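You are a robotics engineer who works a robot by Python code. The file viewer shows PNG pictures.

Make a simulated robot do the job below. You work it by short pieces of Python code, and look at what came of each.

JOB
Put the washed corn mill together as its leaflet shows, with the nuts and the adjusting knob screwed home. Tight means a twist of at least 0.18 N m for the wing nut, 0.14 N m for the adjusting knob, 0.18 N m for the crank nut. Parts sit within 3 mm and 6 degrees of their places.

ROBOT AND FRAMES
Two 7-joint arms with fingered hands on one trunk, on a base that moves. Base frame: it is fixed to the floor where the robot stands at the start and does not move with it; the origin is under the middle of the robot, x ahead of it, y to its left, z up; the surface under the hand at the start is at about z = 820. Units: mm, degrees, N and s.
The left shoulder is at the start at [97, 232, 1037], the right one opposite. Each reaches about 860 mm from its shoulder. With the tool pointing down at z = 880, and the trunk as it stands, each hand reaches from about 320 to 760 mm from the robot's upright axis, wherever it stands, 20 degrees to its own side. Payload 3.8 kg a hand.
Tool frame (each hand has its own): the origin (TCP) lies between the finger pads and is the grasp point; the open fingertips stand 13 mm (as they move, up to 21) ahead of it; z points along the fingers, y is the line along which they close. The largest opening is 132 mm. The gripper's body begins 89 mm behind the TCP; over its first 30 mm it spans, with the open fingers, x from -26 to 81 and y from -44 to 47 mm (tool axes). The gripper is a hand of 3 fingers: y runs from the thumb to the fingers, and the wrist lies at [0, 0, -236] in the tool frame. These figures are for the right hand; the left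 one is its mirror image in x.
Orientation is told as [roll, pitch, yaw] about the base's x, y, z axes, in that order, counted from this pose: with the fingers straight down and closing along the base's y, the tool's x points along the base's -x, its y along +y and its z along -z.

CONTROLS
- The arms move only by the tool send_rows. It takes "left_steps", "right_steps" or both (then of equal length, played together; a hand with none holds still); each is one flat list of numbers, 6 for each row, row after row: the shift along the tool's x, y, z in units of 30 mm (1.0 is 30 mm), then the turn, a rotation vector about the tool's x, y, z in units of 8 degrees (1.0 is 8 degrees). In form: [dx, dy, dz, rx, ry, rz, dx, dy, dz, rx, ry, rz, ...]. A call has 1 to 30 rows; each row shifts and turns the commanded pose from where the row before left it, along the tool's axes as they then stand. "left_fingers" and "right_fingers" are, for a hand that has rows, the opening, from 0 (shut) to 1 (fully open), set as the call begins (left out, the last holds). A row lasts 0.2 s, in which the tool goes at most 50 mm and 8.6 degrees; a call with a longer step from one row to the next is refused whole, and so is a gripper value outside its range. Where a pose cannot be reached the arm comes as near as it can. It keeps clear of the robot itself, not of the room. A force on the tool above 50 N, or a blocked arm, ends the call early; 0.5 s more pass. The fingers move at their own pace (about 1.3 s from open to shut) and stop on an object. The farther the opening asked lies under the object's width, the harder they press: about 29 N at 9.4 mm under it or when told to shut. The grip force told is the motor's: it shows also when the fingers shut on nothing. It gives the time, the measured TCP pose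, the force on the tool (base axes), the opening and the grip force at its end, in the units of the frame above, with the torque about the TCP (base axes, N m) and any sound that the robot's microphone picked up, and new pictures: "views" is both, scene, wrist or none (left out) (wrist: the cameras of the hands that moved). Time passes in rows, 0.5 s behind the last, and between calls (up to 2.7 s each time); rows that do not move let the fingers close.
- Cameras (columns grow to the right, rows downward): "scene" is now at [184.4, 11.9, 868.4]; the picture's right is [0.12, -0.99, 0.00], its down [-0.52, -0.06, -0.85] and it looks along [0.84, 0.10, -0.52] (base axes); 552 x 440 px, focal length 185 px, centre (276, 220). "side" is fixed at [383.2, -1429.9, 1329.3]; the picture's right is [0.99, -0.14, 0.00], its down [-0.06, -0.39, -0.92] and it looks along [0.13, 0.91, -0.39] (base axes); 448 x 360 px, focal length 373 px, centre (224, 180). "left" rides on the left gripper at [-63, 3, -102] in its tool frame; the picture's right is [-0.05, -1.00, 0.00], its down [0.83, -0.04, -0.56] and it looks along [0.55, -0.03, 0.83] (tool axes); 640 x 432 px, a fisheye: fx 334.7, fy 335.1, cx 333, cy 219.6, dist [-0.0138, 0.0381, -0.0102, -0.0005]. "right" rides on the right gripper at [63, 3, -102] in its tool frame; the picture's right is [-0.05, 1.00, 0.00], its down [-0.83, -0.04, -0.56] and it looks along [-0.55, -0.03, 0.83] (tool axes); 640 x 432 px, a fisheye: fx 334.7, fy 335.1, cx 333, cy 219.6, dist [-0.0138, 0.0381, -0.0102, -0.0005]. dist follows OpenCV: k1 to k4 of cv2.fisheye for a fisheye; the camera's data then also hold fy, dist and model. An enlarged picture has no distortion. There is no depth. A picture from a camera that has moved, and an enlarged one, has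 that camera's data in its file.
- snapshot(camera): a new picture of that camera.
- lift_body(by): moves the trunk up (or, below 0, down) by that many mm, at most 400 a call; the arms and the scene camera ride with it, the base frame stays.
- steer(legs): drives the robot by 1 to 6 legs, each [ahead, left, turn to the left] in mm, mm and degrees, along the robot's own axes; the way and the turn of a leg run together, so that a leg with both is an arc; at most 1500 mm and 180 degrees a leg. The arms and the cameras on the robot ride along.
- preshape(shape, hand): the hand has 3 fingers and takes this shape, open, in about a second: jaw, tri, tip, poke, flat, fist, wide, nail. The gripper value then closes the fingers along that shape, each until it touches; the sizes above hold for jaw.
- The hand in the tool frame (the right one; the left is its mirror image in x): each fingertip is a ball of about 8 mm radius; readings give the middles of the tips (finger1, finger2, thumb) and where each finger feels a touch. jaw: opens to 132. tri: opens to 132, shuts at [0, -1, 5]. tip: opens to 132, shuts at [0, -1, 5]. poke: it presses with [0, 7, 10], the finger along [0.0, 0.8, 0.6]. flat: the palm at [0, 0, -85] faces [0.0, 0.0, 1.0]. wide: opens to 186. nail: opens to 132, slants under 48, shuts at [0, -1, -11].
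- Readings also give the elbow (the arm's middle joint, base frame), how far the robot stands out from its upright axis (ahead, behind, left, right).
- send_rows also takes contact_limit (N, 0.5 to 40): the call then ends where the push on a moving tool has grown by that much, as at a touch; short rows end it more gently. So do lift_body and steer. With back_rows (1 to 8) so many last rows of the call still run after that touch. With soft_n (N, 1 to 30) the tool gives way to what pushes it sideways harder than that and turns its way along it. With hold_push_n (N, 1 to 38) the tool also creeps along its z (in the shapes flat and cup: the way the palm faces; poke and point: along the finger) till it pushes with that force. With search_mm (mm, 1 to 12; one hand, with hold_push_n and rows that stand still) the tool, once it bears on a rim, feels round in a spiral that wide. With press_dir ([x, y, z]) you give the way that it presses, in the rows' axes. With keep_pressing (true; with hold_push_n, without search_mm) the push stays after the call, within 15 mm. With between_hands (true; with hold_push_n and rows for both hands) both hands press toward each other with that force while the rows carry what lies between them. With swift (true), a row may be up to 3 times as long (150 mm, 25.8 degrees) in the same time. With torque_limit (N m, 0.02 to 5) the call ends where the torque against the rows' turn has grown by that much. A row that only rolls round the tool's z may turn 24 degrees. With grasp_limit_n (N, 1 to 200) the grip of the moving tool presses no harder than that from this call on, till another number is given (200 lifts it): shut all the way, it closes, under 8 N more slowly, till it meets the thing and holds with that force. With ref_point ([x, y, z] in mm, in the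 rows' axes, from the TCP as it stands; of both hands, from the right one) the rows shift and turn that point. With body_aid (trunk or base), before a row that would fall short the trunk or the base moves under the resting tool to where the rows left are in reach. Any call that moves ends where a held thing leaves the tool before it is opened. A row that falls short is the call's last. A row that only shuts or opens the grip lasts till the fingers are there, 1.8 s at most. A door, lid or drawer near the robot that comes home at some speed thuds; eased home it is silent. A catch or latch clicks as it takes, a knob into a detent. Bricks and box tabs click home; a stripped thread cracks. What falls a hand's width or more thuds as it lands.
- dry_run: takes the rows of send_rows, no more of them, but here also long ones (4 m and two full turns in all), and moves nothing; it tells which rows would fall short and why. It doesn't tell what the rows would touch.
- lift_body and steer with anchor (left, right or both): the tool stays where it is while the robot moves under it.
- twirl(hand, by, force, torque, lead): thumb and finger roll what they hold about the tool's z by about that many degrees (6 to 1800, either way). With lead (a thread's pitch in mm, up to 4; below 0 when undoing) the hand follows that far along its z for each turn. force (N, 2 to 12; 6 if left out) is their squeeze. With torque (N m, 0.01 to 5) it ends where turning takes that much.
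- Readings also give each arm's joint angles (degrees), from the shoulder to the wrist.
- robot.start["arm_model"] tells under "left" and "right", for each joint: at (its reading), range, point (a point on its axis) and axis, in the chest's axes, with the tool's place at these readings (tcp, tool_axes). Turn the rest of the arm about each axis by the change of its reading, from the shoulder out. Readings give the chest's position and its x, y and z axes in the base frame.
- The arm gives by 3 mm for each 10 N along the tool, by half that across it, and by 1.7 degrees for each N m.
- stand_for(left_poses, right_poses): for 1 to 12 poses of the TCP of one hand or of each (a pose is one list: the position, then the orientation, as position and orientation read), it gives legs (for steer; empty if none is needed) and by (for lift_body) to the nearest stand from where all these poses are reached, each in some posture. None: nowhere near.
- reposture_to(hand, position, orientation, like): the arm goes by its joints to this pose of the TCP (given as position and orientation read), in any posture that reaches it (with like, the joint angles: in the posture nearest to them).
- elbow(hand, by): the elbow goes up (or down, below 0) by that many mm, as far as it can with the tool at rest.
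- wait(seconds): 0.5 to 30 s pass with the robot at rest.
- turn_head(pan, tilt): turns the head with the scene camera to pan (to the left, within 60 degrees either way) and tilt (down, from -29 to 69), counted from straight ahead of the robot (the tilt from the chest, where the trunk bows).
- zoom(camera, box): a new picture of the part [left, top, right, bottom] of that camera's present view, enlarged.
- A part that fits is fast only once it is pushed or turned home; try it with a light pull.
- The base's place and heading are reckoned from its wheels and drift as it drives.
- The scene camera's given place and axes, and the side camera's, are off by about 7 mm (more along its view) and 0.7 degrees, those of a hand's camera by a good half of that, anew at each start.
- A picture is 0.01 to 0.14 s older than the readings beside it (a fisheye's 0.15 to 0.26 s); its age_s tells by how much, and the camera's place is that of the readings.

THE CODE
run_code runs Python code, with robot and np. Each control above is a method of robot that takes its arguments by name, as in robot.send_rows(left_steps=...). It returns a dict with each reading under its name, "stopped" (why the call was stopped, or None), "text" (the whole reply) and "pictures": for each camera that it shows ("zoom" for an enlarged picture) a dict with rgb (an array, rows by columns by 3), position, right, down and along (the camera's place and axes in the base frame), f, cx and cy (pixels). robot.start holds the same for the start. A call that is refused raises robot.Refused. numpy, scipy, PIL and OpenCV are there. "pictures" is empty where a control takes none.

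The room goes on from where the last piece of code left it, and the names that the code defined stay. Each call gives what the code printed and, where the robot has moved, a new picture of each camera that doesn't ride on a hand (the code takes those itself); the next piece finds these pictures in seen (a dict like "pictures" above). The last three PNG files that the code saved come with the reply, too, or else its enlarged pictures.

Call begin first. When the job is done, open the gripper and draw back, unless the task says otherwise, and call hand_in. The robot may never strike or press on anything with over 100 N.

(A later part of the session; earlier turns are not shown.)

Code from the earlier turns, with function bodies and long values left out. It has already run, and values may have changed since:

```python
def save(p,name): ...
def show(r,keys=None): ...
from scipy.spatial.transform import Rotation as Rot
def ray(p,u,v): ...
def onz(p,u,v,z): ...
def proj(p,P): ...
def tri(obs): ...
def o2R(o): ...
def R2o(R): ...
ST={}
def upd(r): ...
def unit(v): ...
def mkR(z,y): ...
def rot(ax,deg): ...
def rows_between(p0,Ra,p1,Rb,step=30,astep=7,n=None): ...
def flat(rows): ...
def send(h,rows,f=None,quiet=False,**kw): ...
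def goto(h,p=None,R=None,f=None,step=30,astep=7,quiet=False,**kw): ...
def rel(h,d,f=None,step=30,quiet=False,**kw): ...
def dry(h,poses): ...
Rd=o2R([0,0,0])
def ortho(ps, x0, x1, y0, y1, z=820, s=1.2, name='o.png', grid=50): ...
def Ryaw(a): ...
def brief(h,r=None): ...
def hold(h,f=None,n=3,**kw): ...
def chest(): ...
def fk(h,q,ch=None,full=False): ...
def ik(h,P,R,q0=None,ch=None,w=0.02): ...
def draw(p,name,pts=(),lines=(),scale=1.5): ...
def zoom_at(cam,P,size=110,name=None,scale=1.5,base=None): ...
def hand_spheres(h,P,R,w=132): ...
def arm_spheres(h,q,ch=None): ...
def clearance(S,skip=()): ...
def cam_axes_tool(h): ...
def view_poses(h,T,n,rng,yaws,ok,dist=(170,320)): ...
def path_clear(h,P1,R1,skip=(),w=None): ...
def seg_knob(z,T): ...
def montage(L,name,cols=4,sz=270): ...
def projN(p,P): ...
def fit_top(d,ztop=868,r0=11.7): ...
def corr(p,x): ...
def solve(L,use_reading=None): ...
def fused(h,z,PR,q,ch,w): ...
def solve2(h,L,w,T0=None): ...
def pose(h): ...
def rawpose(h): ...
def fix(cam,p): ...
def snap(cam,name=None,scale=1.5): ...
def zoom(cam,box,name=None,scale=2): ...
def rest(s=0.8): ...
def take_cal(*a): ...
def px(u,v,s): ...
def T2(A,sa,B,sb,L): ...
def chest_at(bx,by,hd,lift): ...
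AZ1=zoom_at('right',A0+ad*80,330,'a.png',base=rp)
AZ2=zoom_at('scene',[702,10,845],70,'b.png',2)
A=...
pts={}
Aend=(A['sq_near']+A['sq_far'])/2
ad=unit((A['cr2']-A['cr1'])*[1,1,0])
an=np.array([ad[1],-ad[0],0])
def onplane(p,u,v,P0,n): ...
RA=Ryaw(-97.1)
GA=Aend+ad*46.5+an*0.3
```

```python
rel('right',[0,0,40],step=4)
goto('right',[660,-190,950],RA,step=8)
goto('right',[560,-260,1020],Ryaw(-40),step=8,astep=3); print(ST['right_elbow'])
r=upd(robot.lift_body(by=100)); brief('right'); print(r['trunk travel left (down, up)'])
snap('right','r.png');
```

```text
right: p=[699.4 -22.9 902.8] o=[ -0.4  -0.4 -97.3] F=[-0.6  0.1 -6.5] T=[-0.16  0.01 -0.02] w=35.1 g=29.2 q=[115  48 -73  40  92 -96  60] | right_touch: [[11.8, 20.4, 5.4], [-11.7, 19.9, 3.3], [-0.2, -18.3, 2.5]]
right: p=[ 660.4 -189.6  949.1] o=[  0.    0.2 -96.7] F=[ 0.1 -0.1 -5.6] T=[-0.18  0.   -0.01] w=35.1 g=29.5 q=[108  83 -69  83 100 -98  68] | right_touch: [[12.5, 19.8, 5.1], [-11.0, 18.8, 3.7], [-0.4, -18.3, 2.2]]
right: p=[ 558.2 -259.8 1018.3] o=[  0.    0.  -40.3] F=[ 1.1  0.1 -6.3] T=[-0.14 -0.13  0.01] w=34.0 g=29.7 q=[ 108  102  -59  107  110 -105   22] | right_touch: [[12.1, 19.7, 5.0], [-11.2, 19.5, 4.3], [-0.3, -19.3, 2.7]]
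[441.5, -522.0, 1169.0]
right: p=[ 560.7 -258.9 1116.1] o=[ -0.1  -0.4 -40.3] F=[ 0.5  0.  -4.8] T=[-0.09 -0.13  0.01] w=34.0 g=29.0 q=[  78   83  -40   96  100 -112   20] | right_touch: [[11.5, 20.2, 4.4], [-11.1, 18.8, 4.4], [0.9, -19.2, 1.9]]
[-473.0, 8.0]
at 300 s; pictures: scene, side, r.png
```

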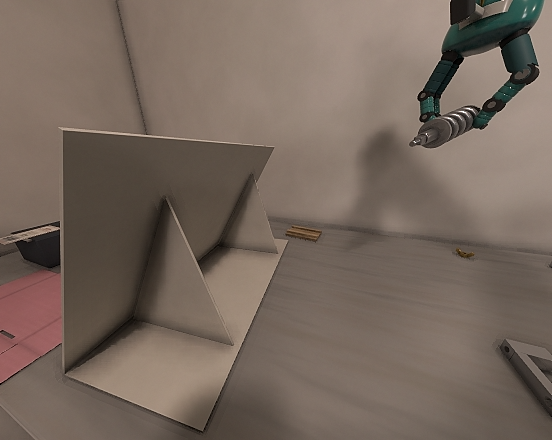

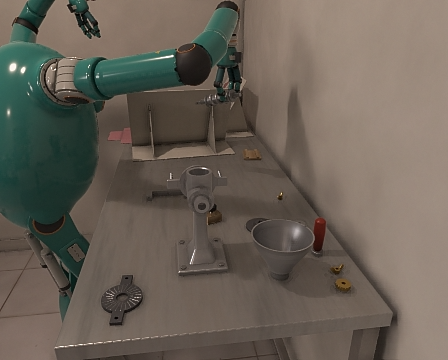

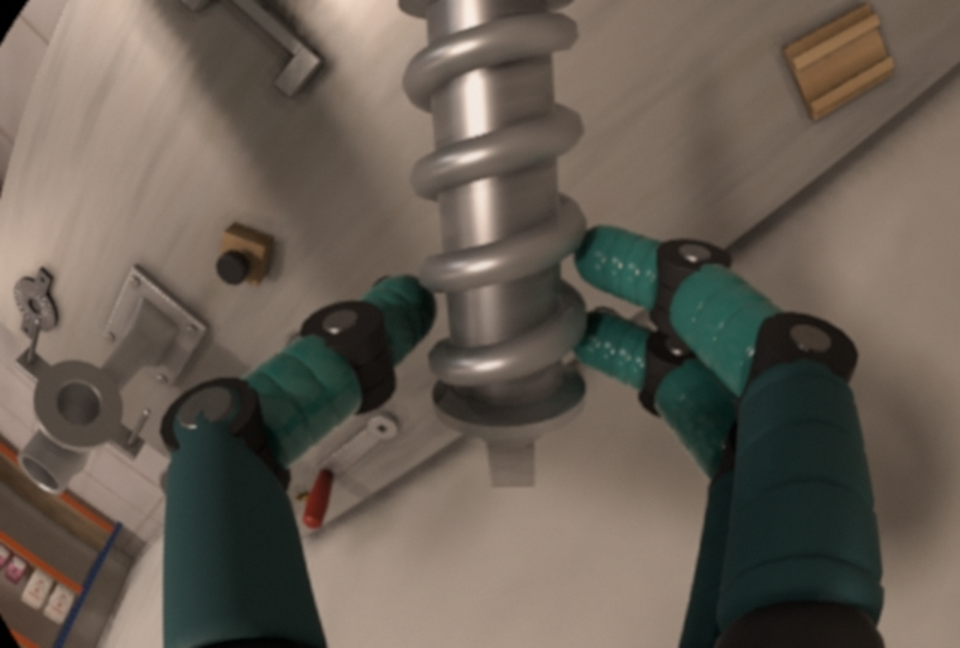

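```python
goto('left',[0,300,1270],rot([0,0,1],35)@rot([0,1,0],-25)@Rd,step=25)
goto('right',[490,-330,1040],Ryaw(0),step=8,astep=3)
r=upd(robot.steer(legs=[[0,0,-35]],anchor='right')); print(r['robot x, y, heading'],r['stopped']); brief('right'); print(ST['right_elbow'])
snap('right','r.png');
```

```text
left: p=[  -1.7  299.  1270.6] o=[ -0.3 -25.1  35.2] F=[ 0.3 -1.  -0.1] T=[ 0.03 -0.01  0.  ] w=39.7 g=0.0 q=[ 92 120 -35 117 -60 100 -57]
right: p=[ 489.4 -329.2 1041.5] o=[-0.2  0.2 -0.2] F=[ 0.5 -0.3 -5.7] T=[ 0.01 -0.13  0.01] w=33.9 g=28.9 q=[ 58 106 -39 120 108 -89 -20] | right_touch: [[12.1, 20.1, 3.3], [-10.3, 19.3, 3.9], [0.0, -19.9, 2.2]]
[-18.2, -199.2, 0.9] None
right: p=[ 490.6 -325.9 1040. ] o=[-0.1  0.2  0.3] F=[-0.3  0.3 -5.5] T=[-0.02 -0.14  0.  ] w=33.9 g=29.2 q=[  88   45  -52   86   87 -108  -31] | right_touch: [[11.7, 20.4, 4.2], [-11.0, 19.0, 3.3], [-0.3, -20.2, 1.4]]
[319.6, -553.3, 1187.1]
at 310 s; pictures: scene, side, r.png
```

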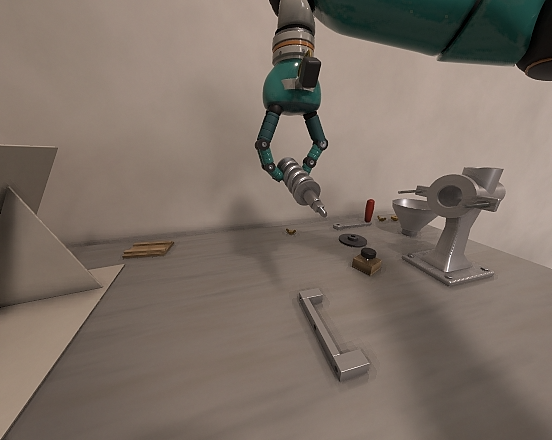

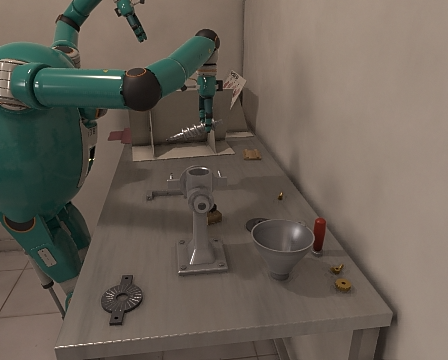

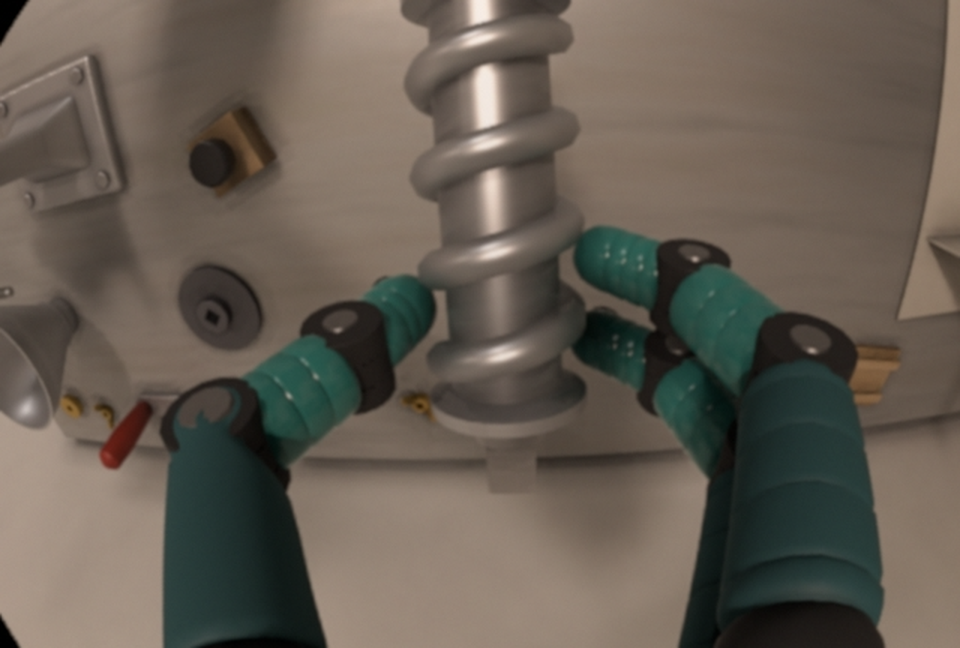

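```python
goto('right',[520,-230,930],Ryaw(90),step=10,astep=4); print(ST['right_elbow'])
zB=zoom_at('scene',[520,-260,880],150,'b.png',2)
```

```text
right: p=[ 501.9 -288.6 1000.7] o=[ 0.1  0.3 34.6] F=[ 0.7 -0.1  0.4] T=[0.01 0.01 0.  ] w=2.9 g=0.1 q=[  91   41  -62   81   88 -100  -65] | heard: thud | stopped in row 11 (right hand): the held thing left the tool; the commanded pose is now the measured one
[327.7, -527.8, 1187.2]
at 313 s; pictures: scene, side, b.png
```

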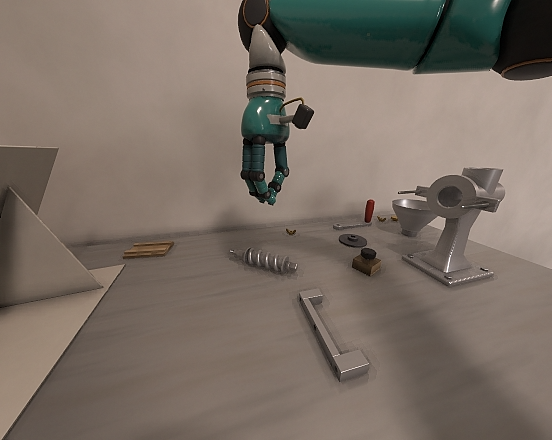

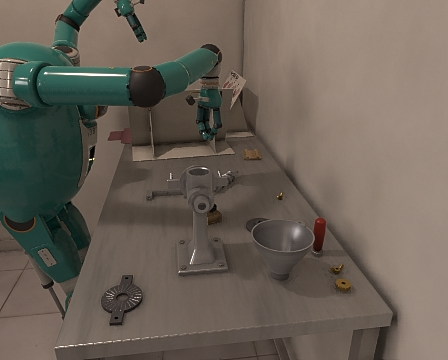

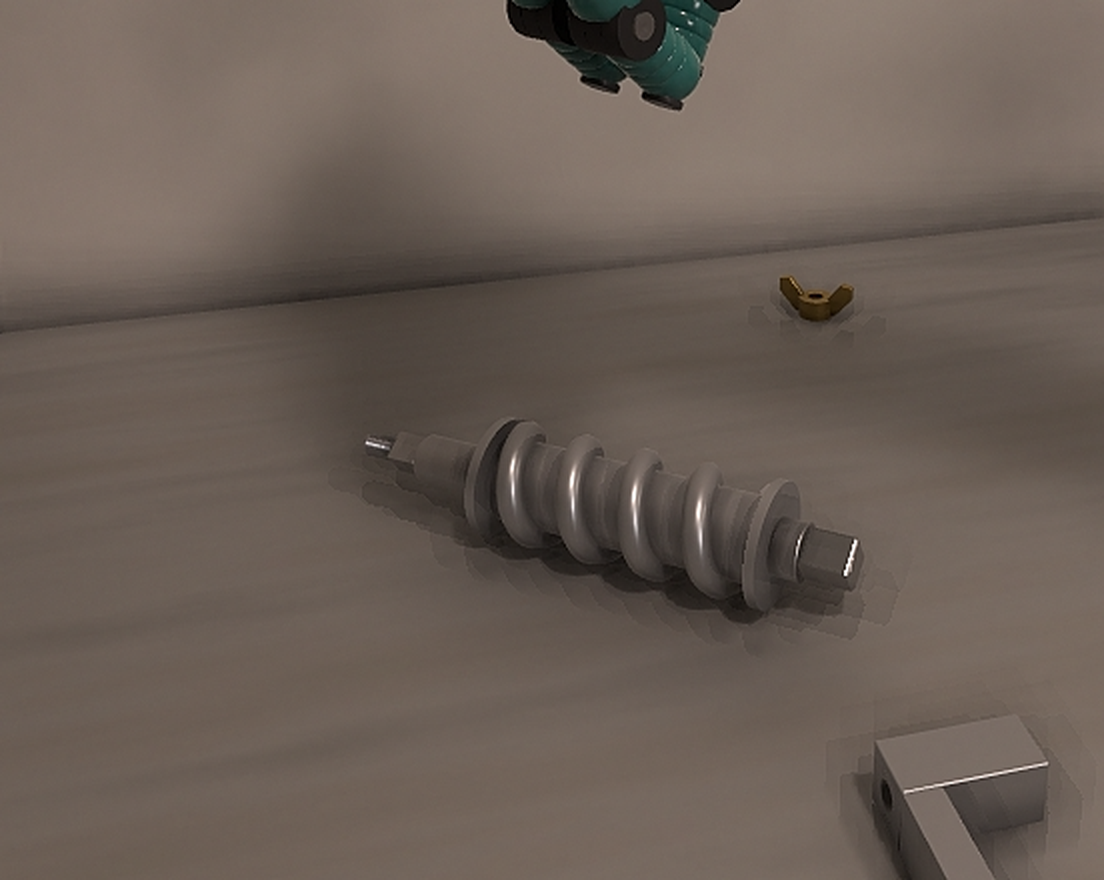

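```python
print(onz(zB,*px(378,445,2),840),onz(zB,*px(853,562,2),840))
rest(0.5); box=[215,225,315,305]
z1=zoom('scene',box,'a.png',1.5); t1=ST['clock']
rest(1); z2=zoom('scene',box,'b.png',1.5); print(t1,ST['clock'])
```

```text
[ 603.23 -210.6   840.  ] [ 497.65 -344.58  840.  ]
313.8 314.8
at 315 s; pictures: scene, side, a.png, b.png
```

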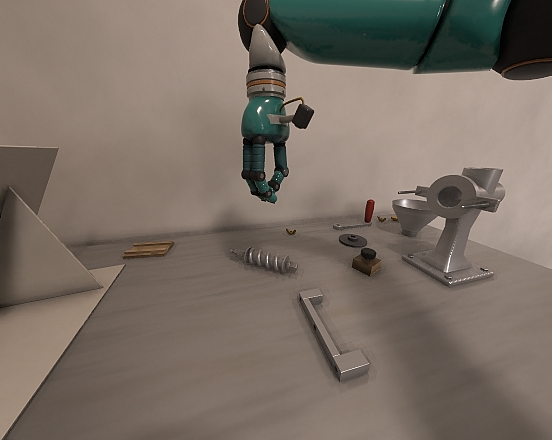

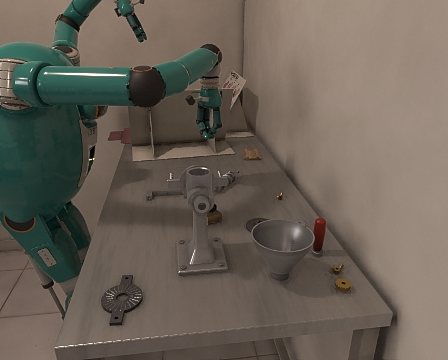

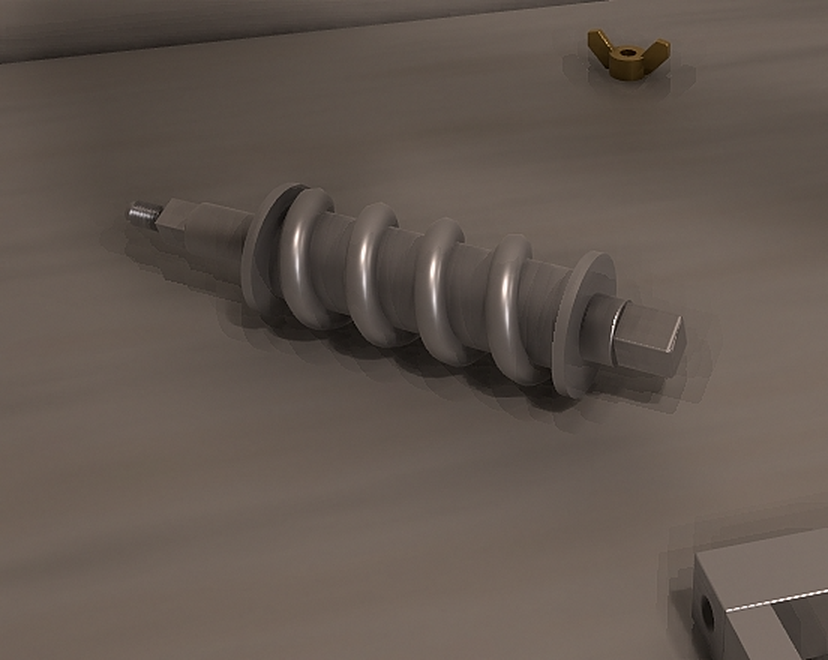

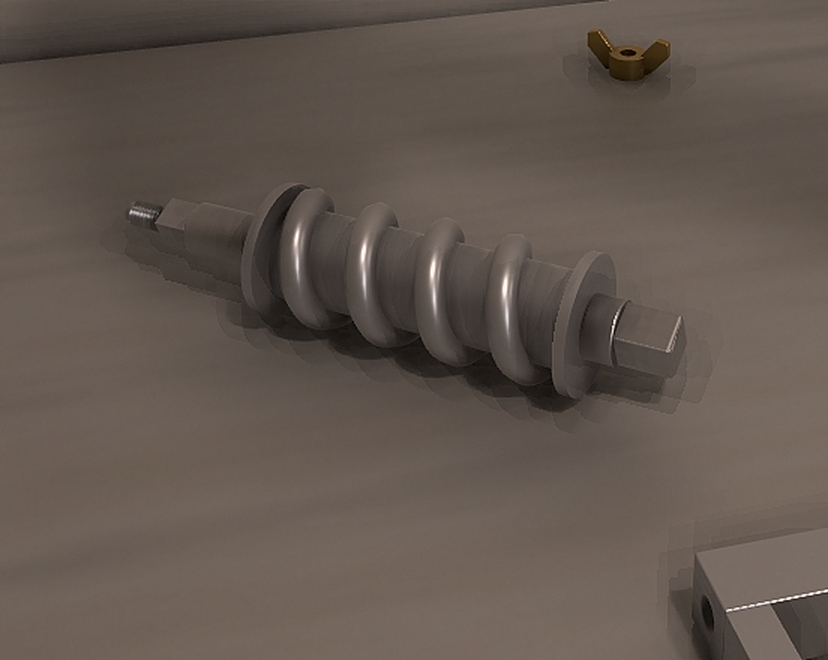

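```python
Aend=onz(z2,*px(677,346,1.5),840); Atip=onz(z2,*px(128,211,1.5),840); print(Aend,Atip,np.linalg.norm(Aend-Atip))
ad=unit(Atip-Aend); ang=np.degrees(np.arctan2(ad[1],ad[0])); print(ang)
RA=Ryaw(ang); GA=Aend+ad*74
goto('right',GA+ad*15+[0,0,75],RA,f=0.5,step=15); print(ST['right_elbow'])
rest(); rp=snap('right','r.png')
AZ1=zoom_at('right',GA+ad*10,360,'a.png',base=rp)
AZ2=zoom('scene',box,'b.png',2)
```

```text
[ 499.56 -347.27  840.  ] [ 609.46 -208.49  840.  ] 177.02122655939692
51.621262031638935
right: p=[ 554.  -277.9  915. ] o=[ 0.   0.1 51.3] F=[-0.9 -0.4 -0.3] T=[-0.02 -0.02  0.03] w=65.5 g=0.1 q=[ 87  31 -66  62  82 -91 -93]
[336.2, -480.8, 1154.2]
at 317 s; pictures: scene, side, r.png, a.png, b.png
```

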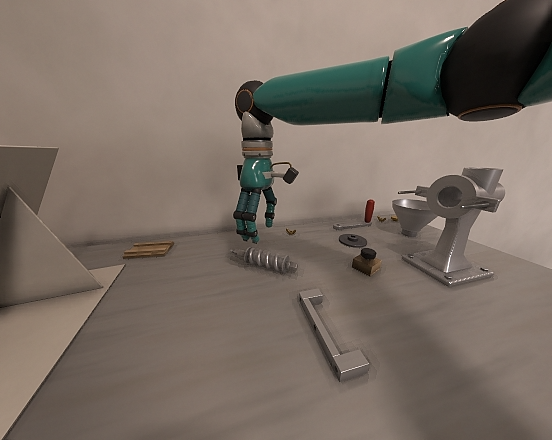

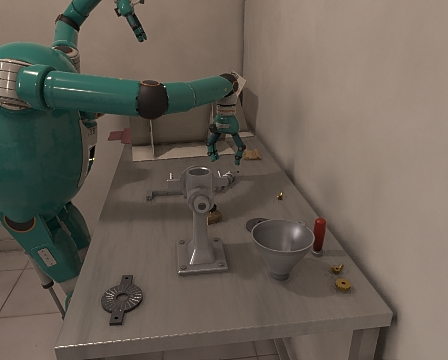

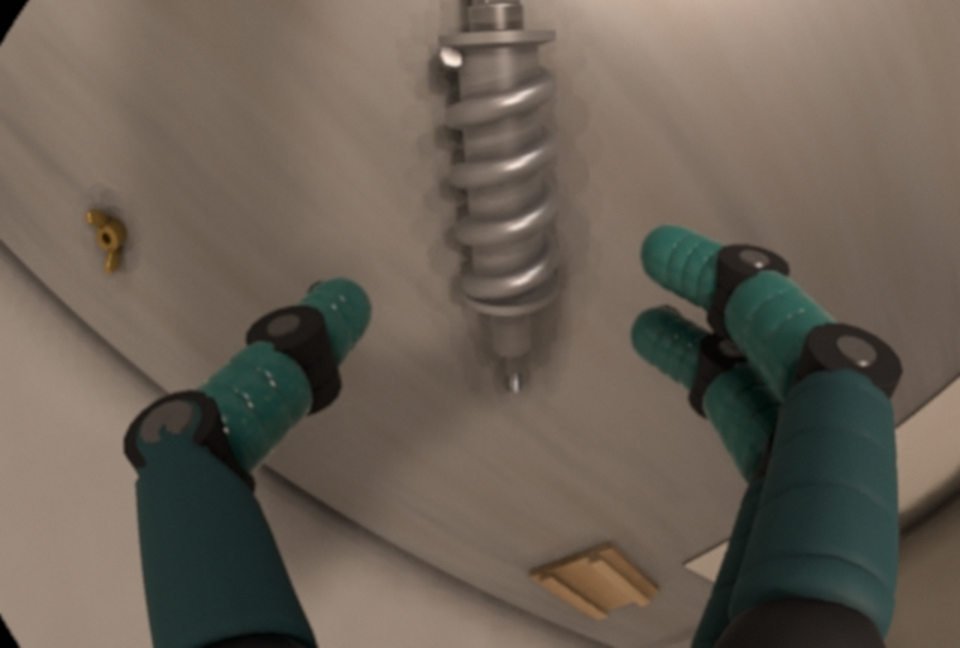

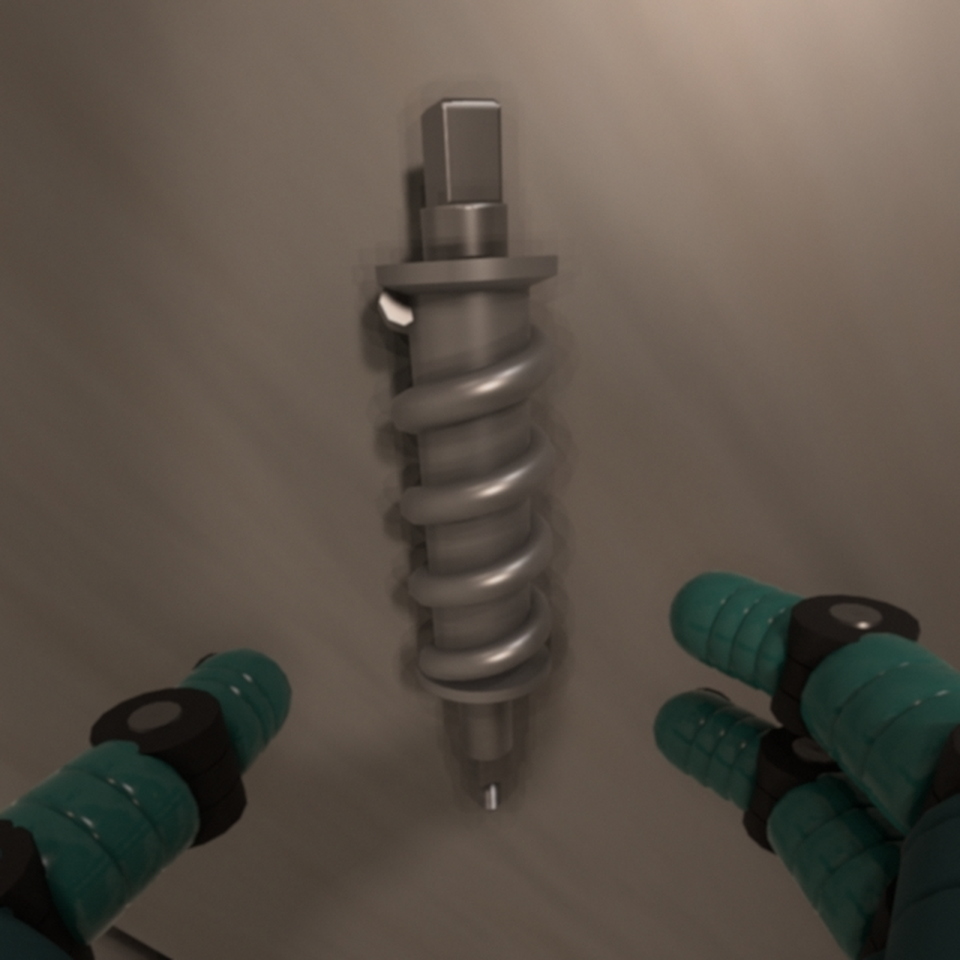

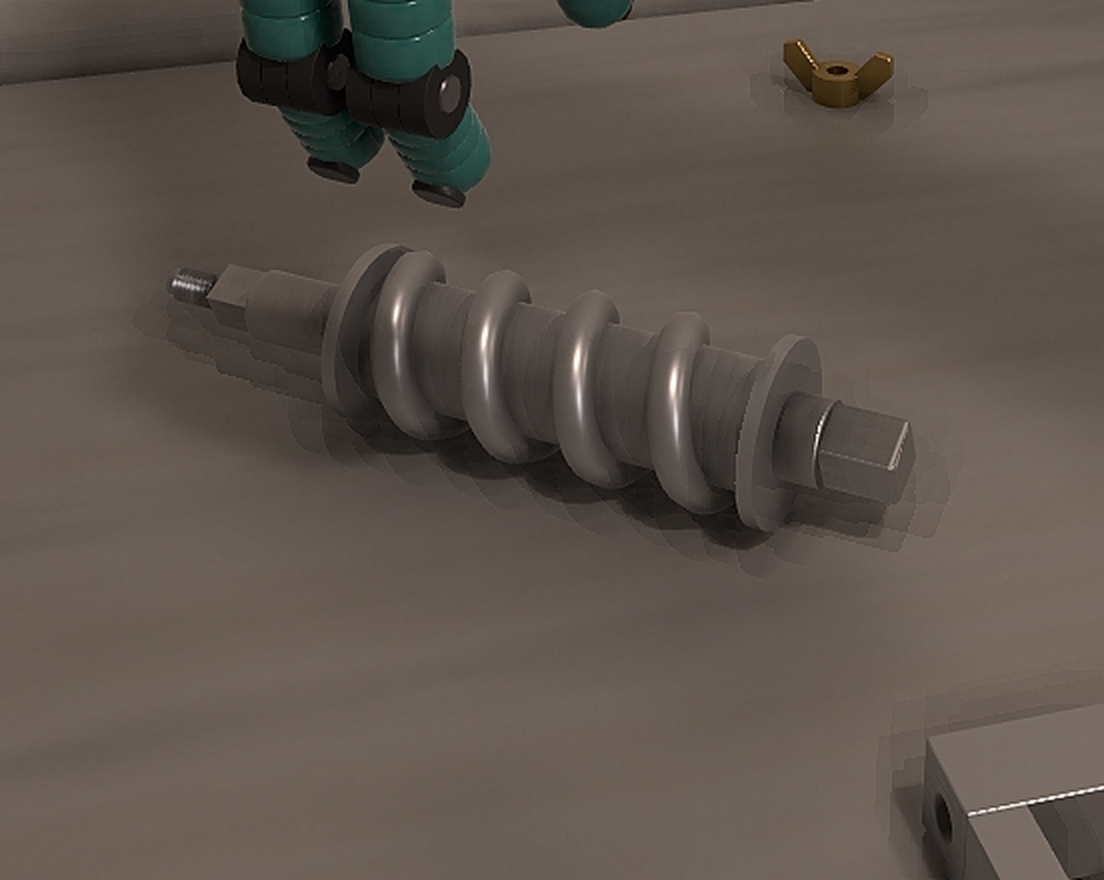

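```python
d1=(onz(AZ1,*px(376,275,1.5),839.7)+onz(AZ1,*px(558,264,1.5),839.7))/2
d2=(onz(AZ1,*px(417,668,1.5),839.7)+onz(AZ1,*px(553,662,1.5),839.7))/2
print(d1,d2,np.linalg.norm(d2-d1)); ad=unit(d2-d1); ang=np.degrees(np.arctan2(ad[1],ad[0])); print(ang)
Aend=d1-ad*25.3; GA=Aend+ad*74.5; GA[2]=840; RA=Ryaw(ang); print(Aend,GA)
def settle(h,P,R,tol=0.7,atol=0.3,n=3,**kw):
    for i in range(n):
        p0,Ra=pose(h); er=np.linalg.norm(p0-P); ea=np.degrees(Rot.from_matrix(Ra.T@R).magnitude())
        if er<tol and ea<atol: break
        r=send(h,rows_between(p0,Ra,np.array(P,float),R,3,2)+[[0]*6],quiet=True,**kw)
        if r['stopped']: break
    p0,Ra=pose(h); print('err',p0-P,np.degrees(Rot.from_matrix(Ra@R.T).as_rotvec()))
goto('right',GA+[0,0,40],RA,step=10); settle('right',GA+[0,0,40],RA)
r=rel('right',[0,0,-40],step=3,contact_limit=4); print(pose('right')[0]-GA)
hold('right',f=0,n=6); print(ST['right_fingertips'])
rel('right',[0,0,10],step=2)
hold('right',n=8)
zoom('scene',box,'b.png',2); snap('right','r.png');
```

```text
[ 514.68 -326.75  839.7 ] [ 575.08 -251.2   839.7 ] 96.72929109639401
51.36105597331192
[ 498.88 -346.52  839.7 ] [ 545.4  -288.32  840.  ]
right: p=[ 546.4 -288.8  879. ] o=[ 0.1  0.1 51.2] F=[-0.4 -0.6  0.2] T=[-0.01  0.    0.02] w=65.5 g=0.2 q=[ 83  32 -66  65  79 -88 -92]
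err [ 0.45  0.33 -0.17] [ 0.    0.09 -0.25]
right: p=[ 545.3 -288.2  839.9] o=[ 0.   0.1 51.1] F=[ 0.5  0.  -0.7] T=[-0.01 -0.02 -0.04] w=65.5 g=0.1 q=[ 81  31 -69  63  78 -84 -93]
[-0.    0.45 -0.25]
right: p=[ 544.9 -287.6  839. ] o=[ 0.   0.1 51.1] F=[ 0.2  0.  -3.3] T=[0.03 0.   0.02] w=33.3 g=28.7 q=[ 81  31 -69  63  78 -84 -93] | right_touch: [[12.0, 20.4, 4.0], [-12.6, 19.5, 4.1], [-0.2, -17.8, 2.6]]
[[11.3, 24.9, 4.3], [-11.4, 25.6, 5.3], [-0.1, -24.0, 2.7]]
right: p=[ 544.9 -287.2  850.5] o=[ 0.   0.1 51.1] F=[ 0.3 -0.7 -6.2] T=[-0.01  0.05 -0.01] w=33.3 g=29.4 q=[ 81  31 -68  64  78 -85 -92] | right_touch: [[11.4, 19.5, 4.4], [-12.1, 20.2, 3.6], [-0.2, -18.2, 3.6]]
right: p=[ 545.1 -287.3  850.4] o=[ 0.   0.1 51.1] F=[-0.4  0.  -6.4] T=[ 0.   -0.02  0.01] w=33.3 g=28.9 q=[ 81  31 -68  64  78 -85 -92] | right_touch: [[12.4, 20.1, 4.3], [-11.6, 19.6, 3.6], [0.1, -17.5, 2.4]]
at 331 s; pictures: scene, side, b.png, r.png
```

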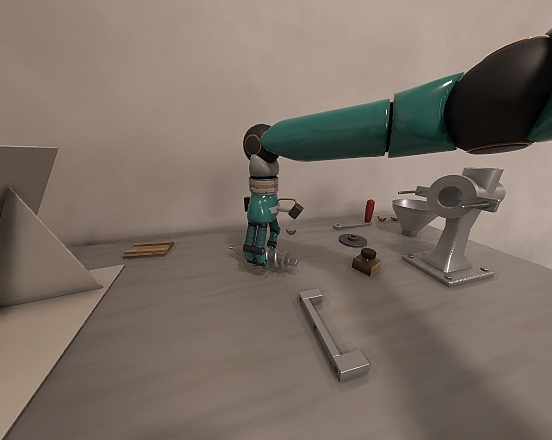

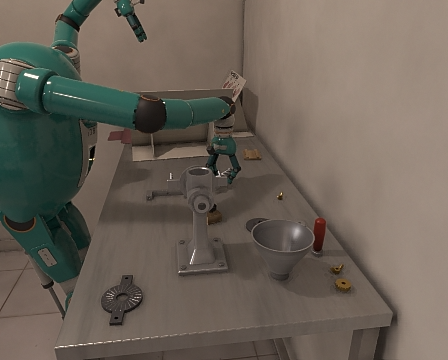

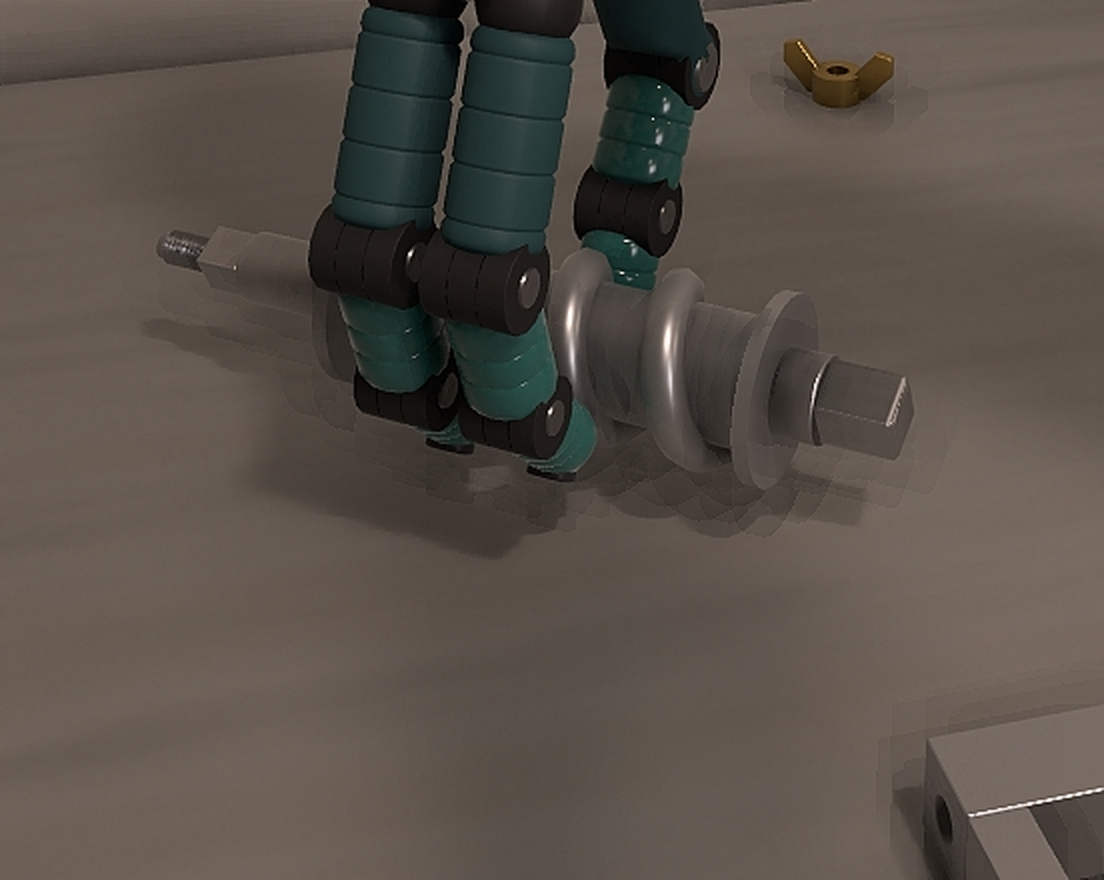

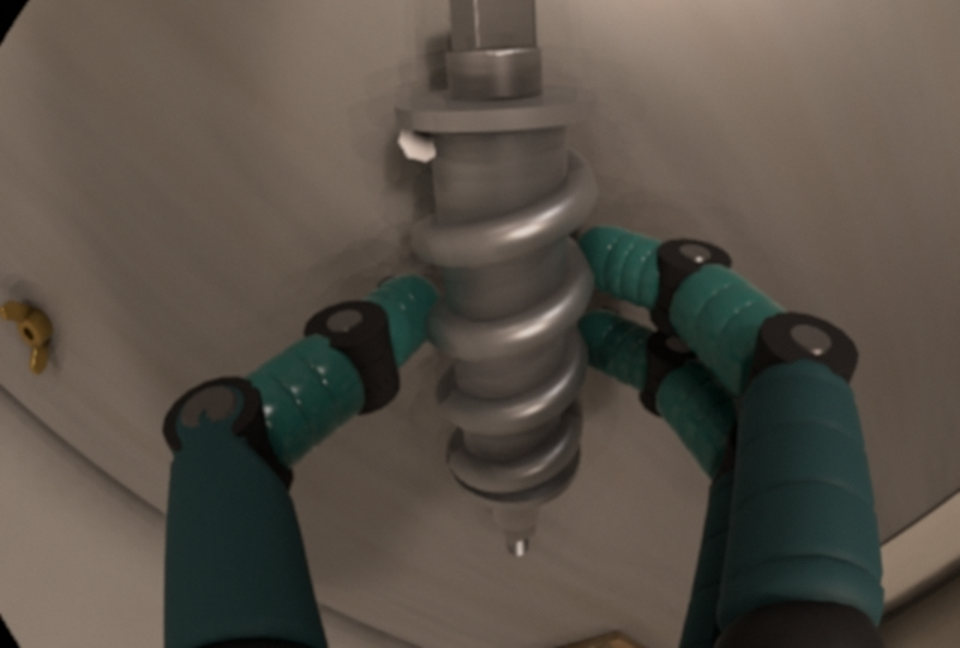

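```python
r=goto('right',[545,-288,852],Ryaw(-20),step=8,astep=4); print(ST['right_elbow'])
r=goto('right',[545,-288,852],Ryaw(-90),step=8,astep=4); print(ST['right_elbow'])
r=goto('right',[490,-355,852],Ryaw(-90),step=8,astep=4); print(ST['right_elbow'])
for by in (-500,-540):
    ch=chest_at(-15,by,0,145); q,er=ik('right',np.array([490,-355,852.]),Ryaw(-90),ch=ch); print(q.round(),er,fk('right',q,ch,True)[2][3],clearance(arm_spheres('right',q,ch)))
snap('right','r.png');
```

```text
right: p=[ 545.2 -288.4  850.8] o=[  0.3   0.3 -19.7] F=[-0.8  0.5 -5.4] T=[-0.01  0.01  0.01] w=33.9 g=29.3 q=[ 79  30 -63  64  75 -88 -22] | right_touch: [[10.4, 19.8, 4.3], [-12.6, 20.0, 3.7], [-0.5, -17.8, 3.1]]
[326.5, -491.8, 1105.8]
right: p=[ 545.8 -288.   853. ] o=[  0.1   0.1 -90.1] F=[-1.   0.3 -5.2] T=[-0.03  0.   -0.01] w=33.9 g=28.8 q=[ 77  29 -58  64  71 -91  48] | right_touch: [[10.7, 19.7, 4.4], [-11.9, 20.3, 3.7], [0.4, -18.3, 3.3]]
[324.2, -489.0, 1095.7]
right: p=[ 491.1 -356.3  851.2] o=[  0.1   0.1 -90. ] F=[ 0.7 -0.2 -5.8] T=[ 0.03 -0.01  0.  ] w=33.9 g=28.9 q=[ 69  44 -57  87  72 -92  54] | right_touch: [[10.9, 20.9, 3.9], [-12.0, 20.7, 4.5], [-0.1, -18.4, 3.0]]
[291.8, -581.3, 1087.4]
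[ 96.  -7. -72.  29.  81. -83.  54.] 0.006328789277601572 [ 292.84 -575.96 1130.54] (47.4, 'mill')
[101. -17. -85.  11.  97. -77.  47.] 10.624403418898899 [ 256.19 -563.33 1137.39] (66.2, 'mill')
at 341 s; pictures: scene, side, r.png
```

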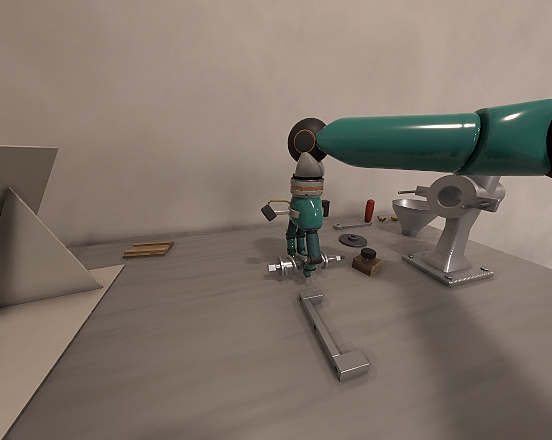

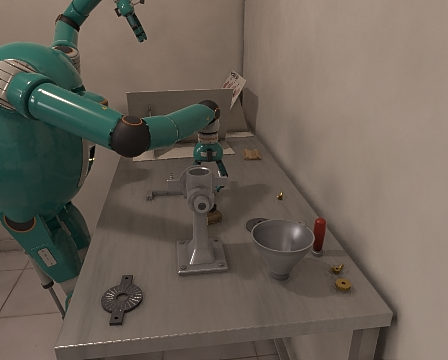

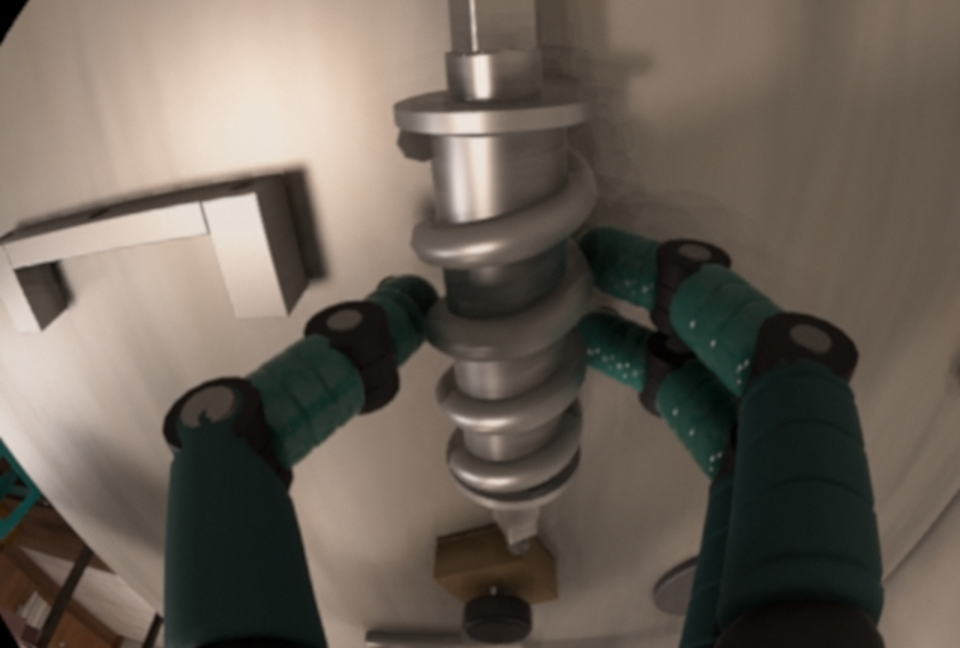

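```python
r=upd(robot.elbow(hand='right',by=130)); brief('right'); print(ST['right_elbow'])
r=upd(robot.steer(legs=[[0,-130,0]],anchor='right')); print(r['robot x, y, heading'],r['stopped']); brief('right'); print(ST['right_elbow'])
if ST['right_elbow'][2]>1130:
    r=upd(robot.steer(legs=[[0,-130,-1]],anchor='right')); print(r['robot x, y, heading'],r['stopped']); brief('right'); print(ST['right_elbow'])
upd(robot.turn_head(pan=-25,tilt=20))
snap('right','r.png');
```

```text
right: p=[ 490.6 -356.5  852.3] o=[  0.    0.1 -90.1] F=[ 0.7 -0.2 -6. ] T=[-0.03 -0.01  0.01] w=33.6 g=29.1 q=[  97   49 -102   87  100  -63   56] | right_touch: [[11.0, 19.1, 4.3], [-11.9, 19.8, 4.0], [0.3, -18.9, 2.8]]
[316.7, -558.7, 1218.9]
[-15.0, -328.8, 0.6] None
right: p=[ 489.5 -358.3  852.5] o=[  0.1   0.1 -90. ] F=[-0.3 -0.5 -7. ] T=[-0.01  0.02 -0.04] w=33.6 g=28.9 q=[ 100   31 -100   76  101  -66   64] | right_touch: [[10.9, 19.0, 3.2], [-11.6, 18.8, 3.9], [-0.2, -18.5, 2.7]]
[345.2, -590.2, 1206.9]
[-15.8, -463.2, -0.0] None
right: p=[ 489.3 -358.3  851. ] o=[ -0.1  -0.1 -89.9] F=[ 0.1 -0.5 -6.5] T=[ 0.02  0.02 -0.01] w=33.6 g=29.1 q=[101   5 -95  47 104 -72  60] | right_touch: [[11.5, 19.0, 4.2], [-11.4, 19.2, 4.1], [-0.2, -19.0, 2.1]]
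[322.7, -591.8, 1170.8]
at 351 s; pictures: scene, side, r.png
```

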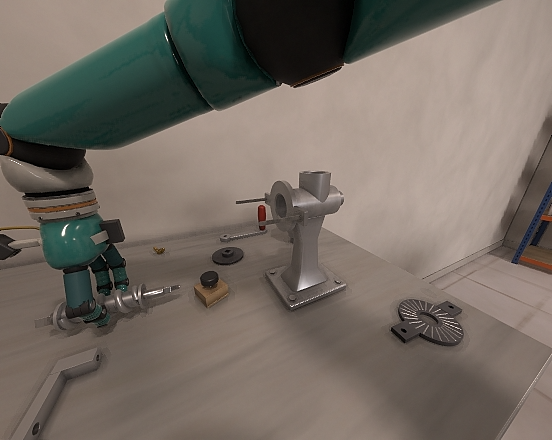

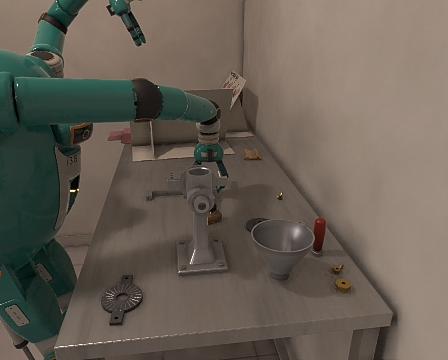

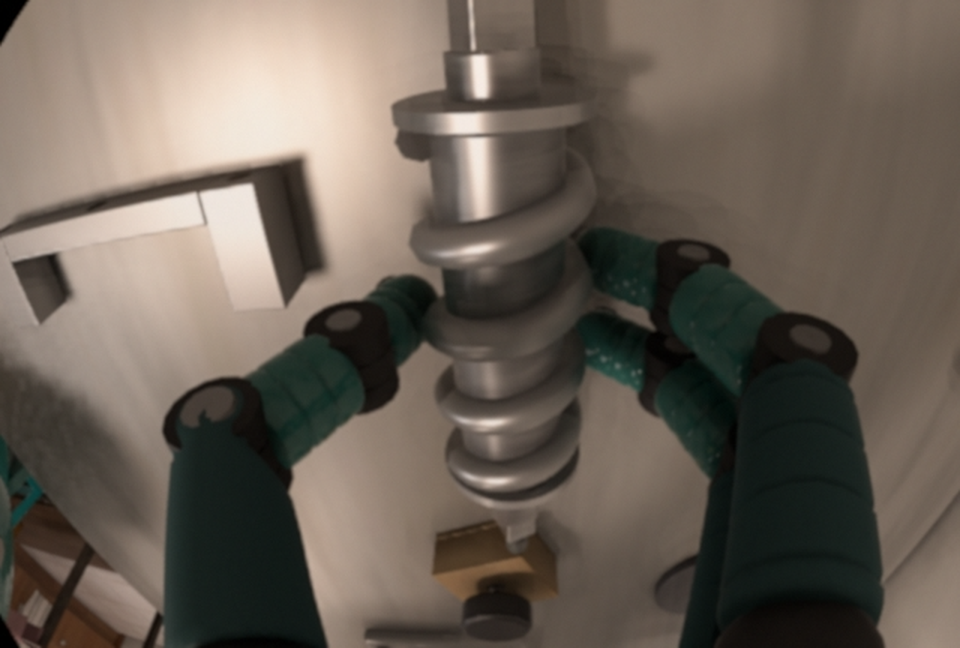

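```python
goto('right',[470,-380,920],Ryaw(-90),step=8)
goto('right',[434,-440,995],Ryaw(-90),step=8); print(ST['right_elbow'])
upd(robot.turn_head(pan=-25,tilt=15)); rest()
M1=zoom_at('scene',[433,-655,990],120,'a.png',2)
rp=snap('right','r.png')
M2=zoom('right',[210,300,470,432],'b.png',1.5); print({k:v for k,v in M2.items() if k!='rgb'})
```

```text
right: p=[ 469.  -381.2  919.6] o=[  0.   -0.1 -89.9] F=[ 0.4  0.3 -6.5] T=[-0.02  0.01  0.01] w=33.6 g=28.8 q=[106  16 -92  65 104 -76  68] | right_touch: [[11.1, 19.1, 2.6], [-11.9, 18.7, 4.6], [0.1, -18.9, 2.5]]
right: p=[ 433.7 -437.6  994.6] o=[ -0.1  -0.1 -89.9] F=[ 0.2 -0.3 -5.8] T=[ 0.02 -0.01 -0.02] w=33.6 g=29.2 q=[113  32 -90  86 108 -78  74] | right_touch: [[11.4, 18.8, 3.3], [-12.6, 18.4, 4.0], [0.7, -19.5, 2.9]]
[327.0, -713.5, 1282.6]
{'position': array([ 436.47, -375.29, 1095.16]), 'right': array([ 1.  , -0.05, -0.01]), 'down': array([-0.04, -0.83,  0.56]), 'along': array([-0.03, -0.56, -0.83]), 'f': 668.1, 'cx': 300.4, 'cy': -24.8, 'age_s': 0.229}
at 358 s; pictures: scene, side, a.png, r.png, b.png
```

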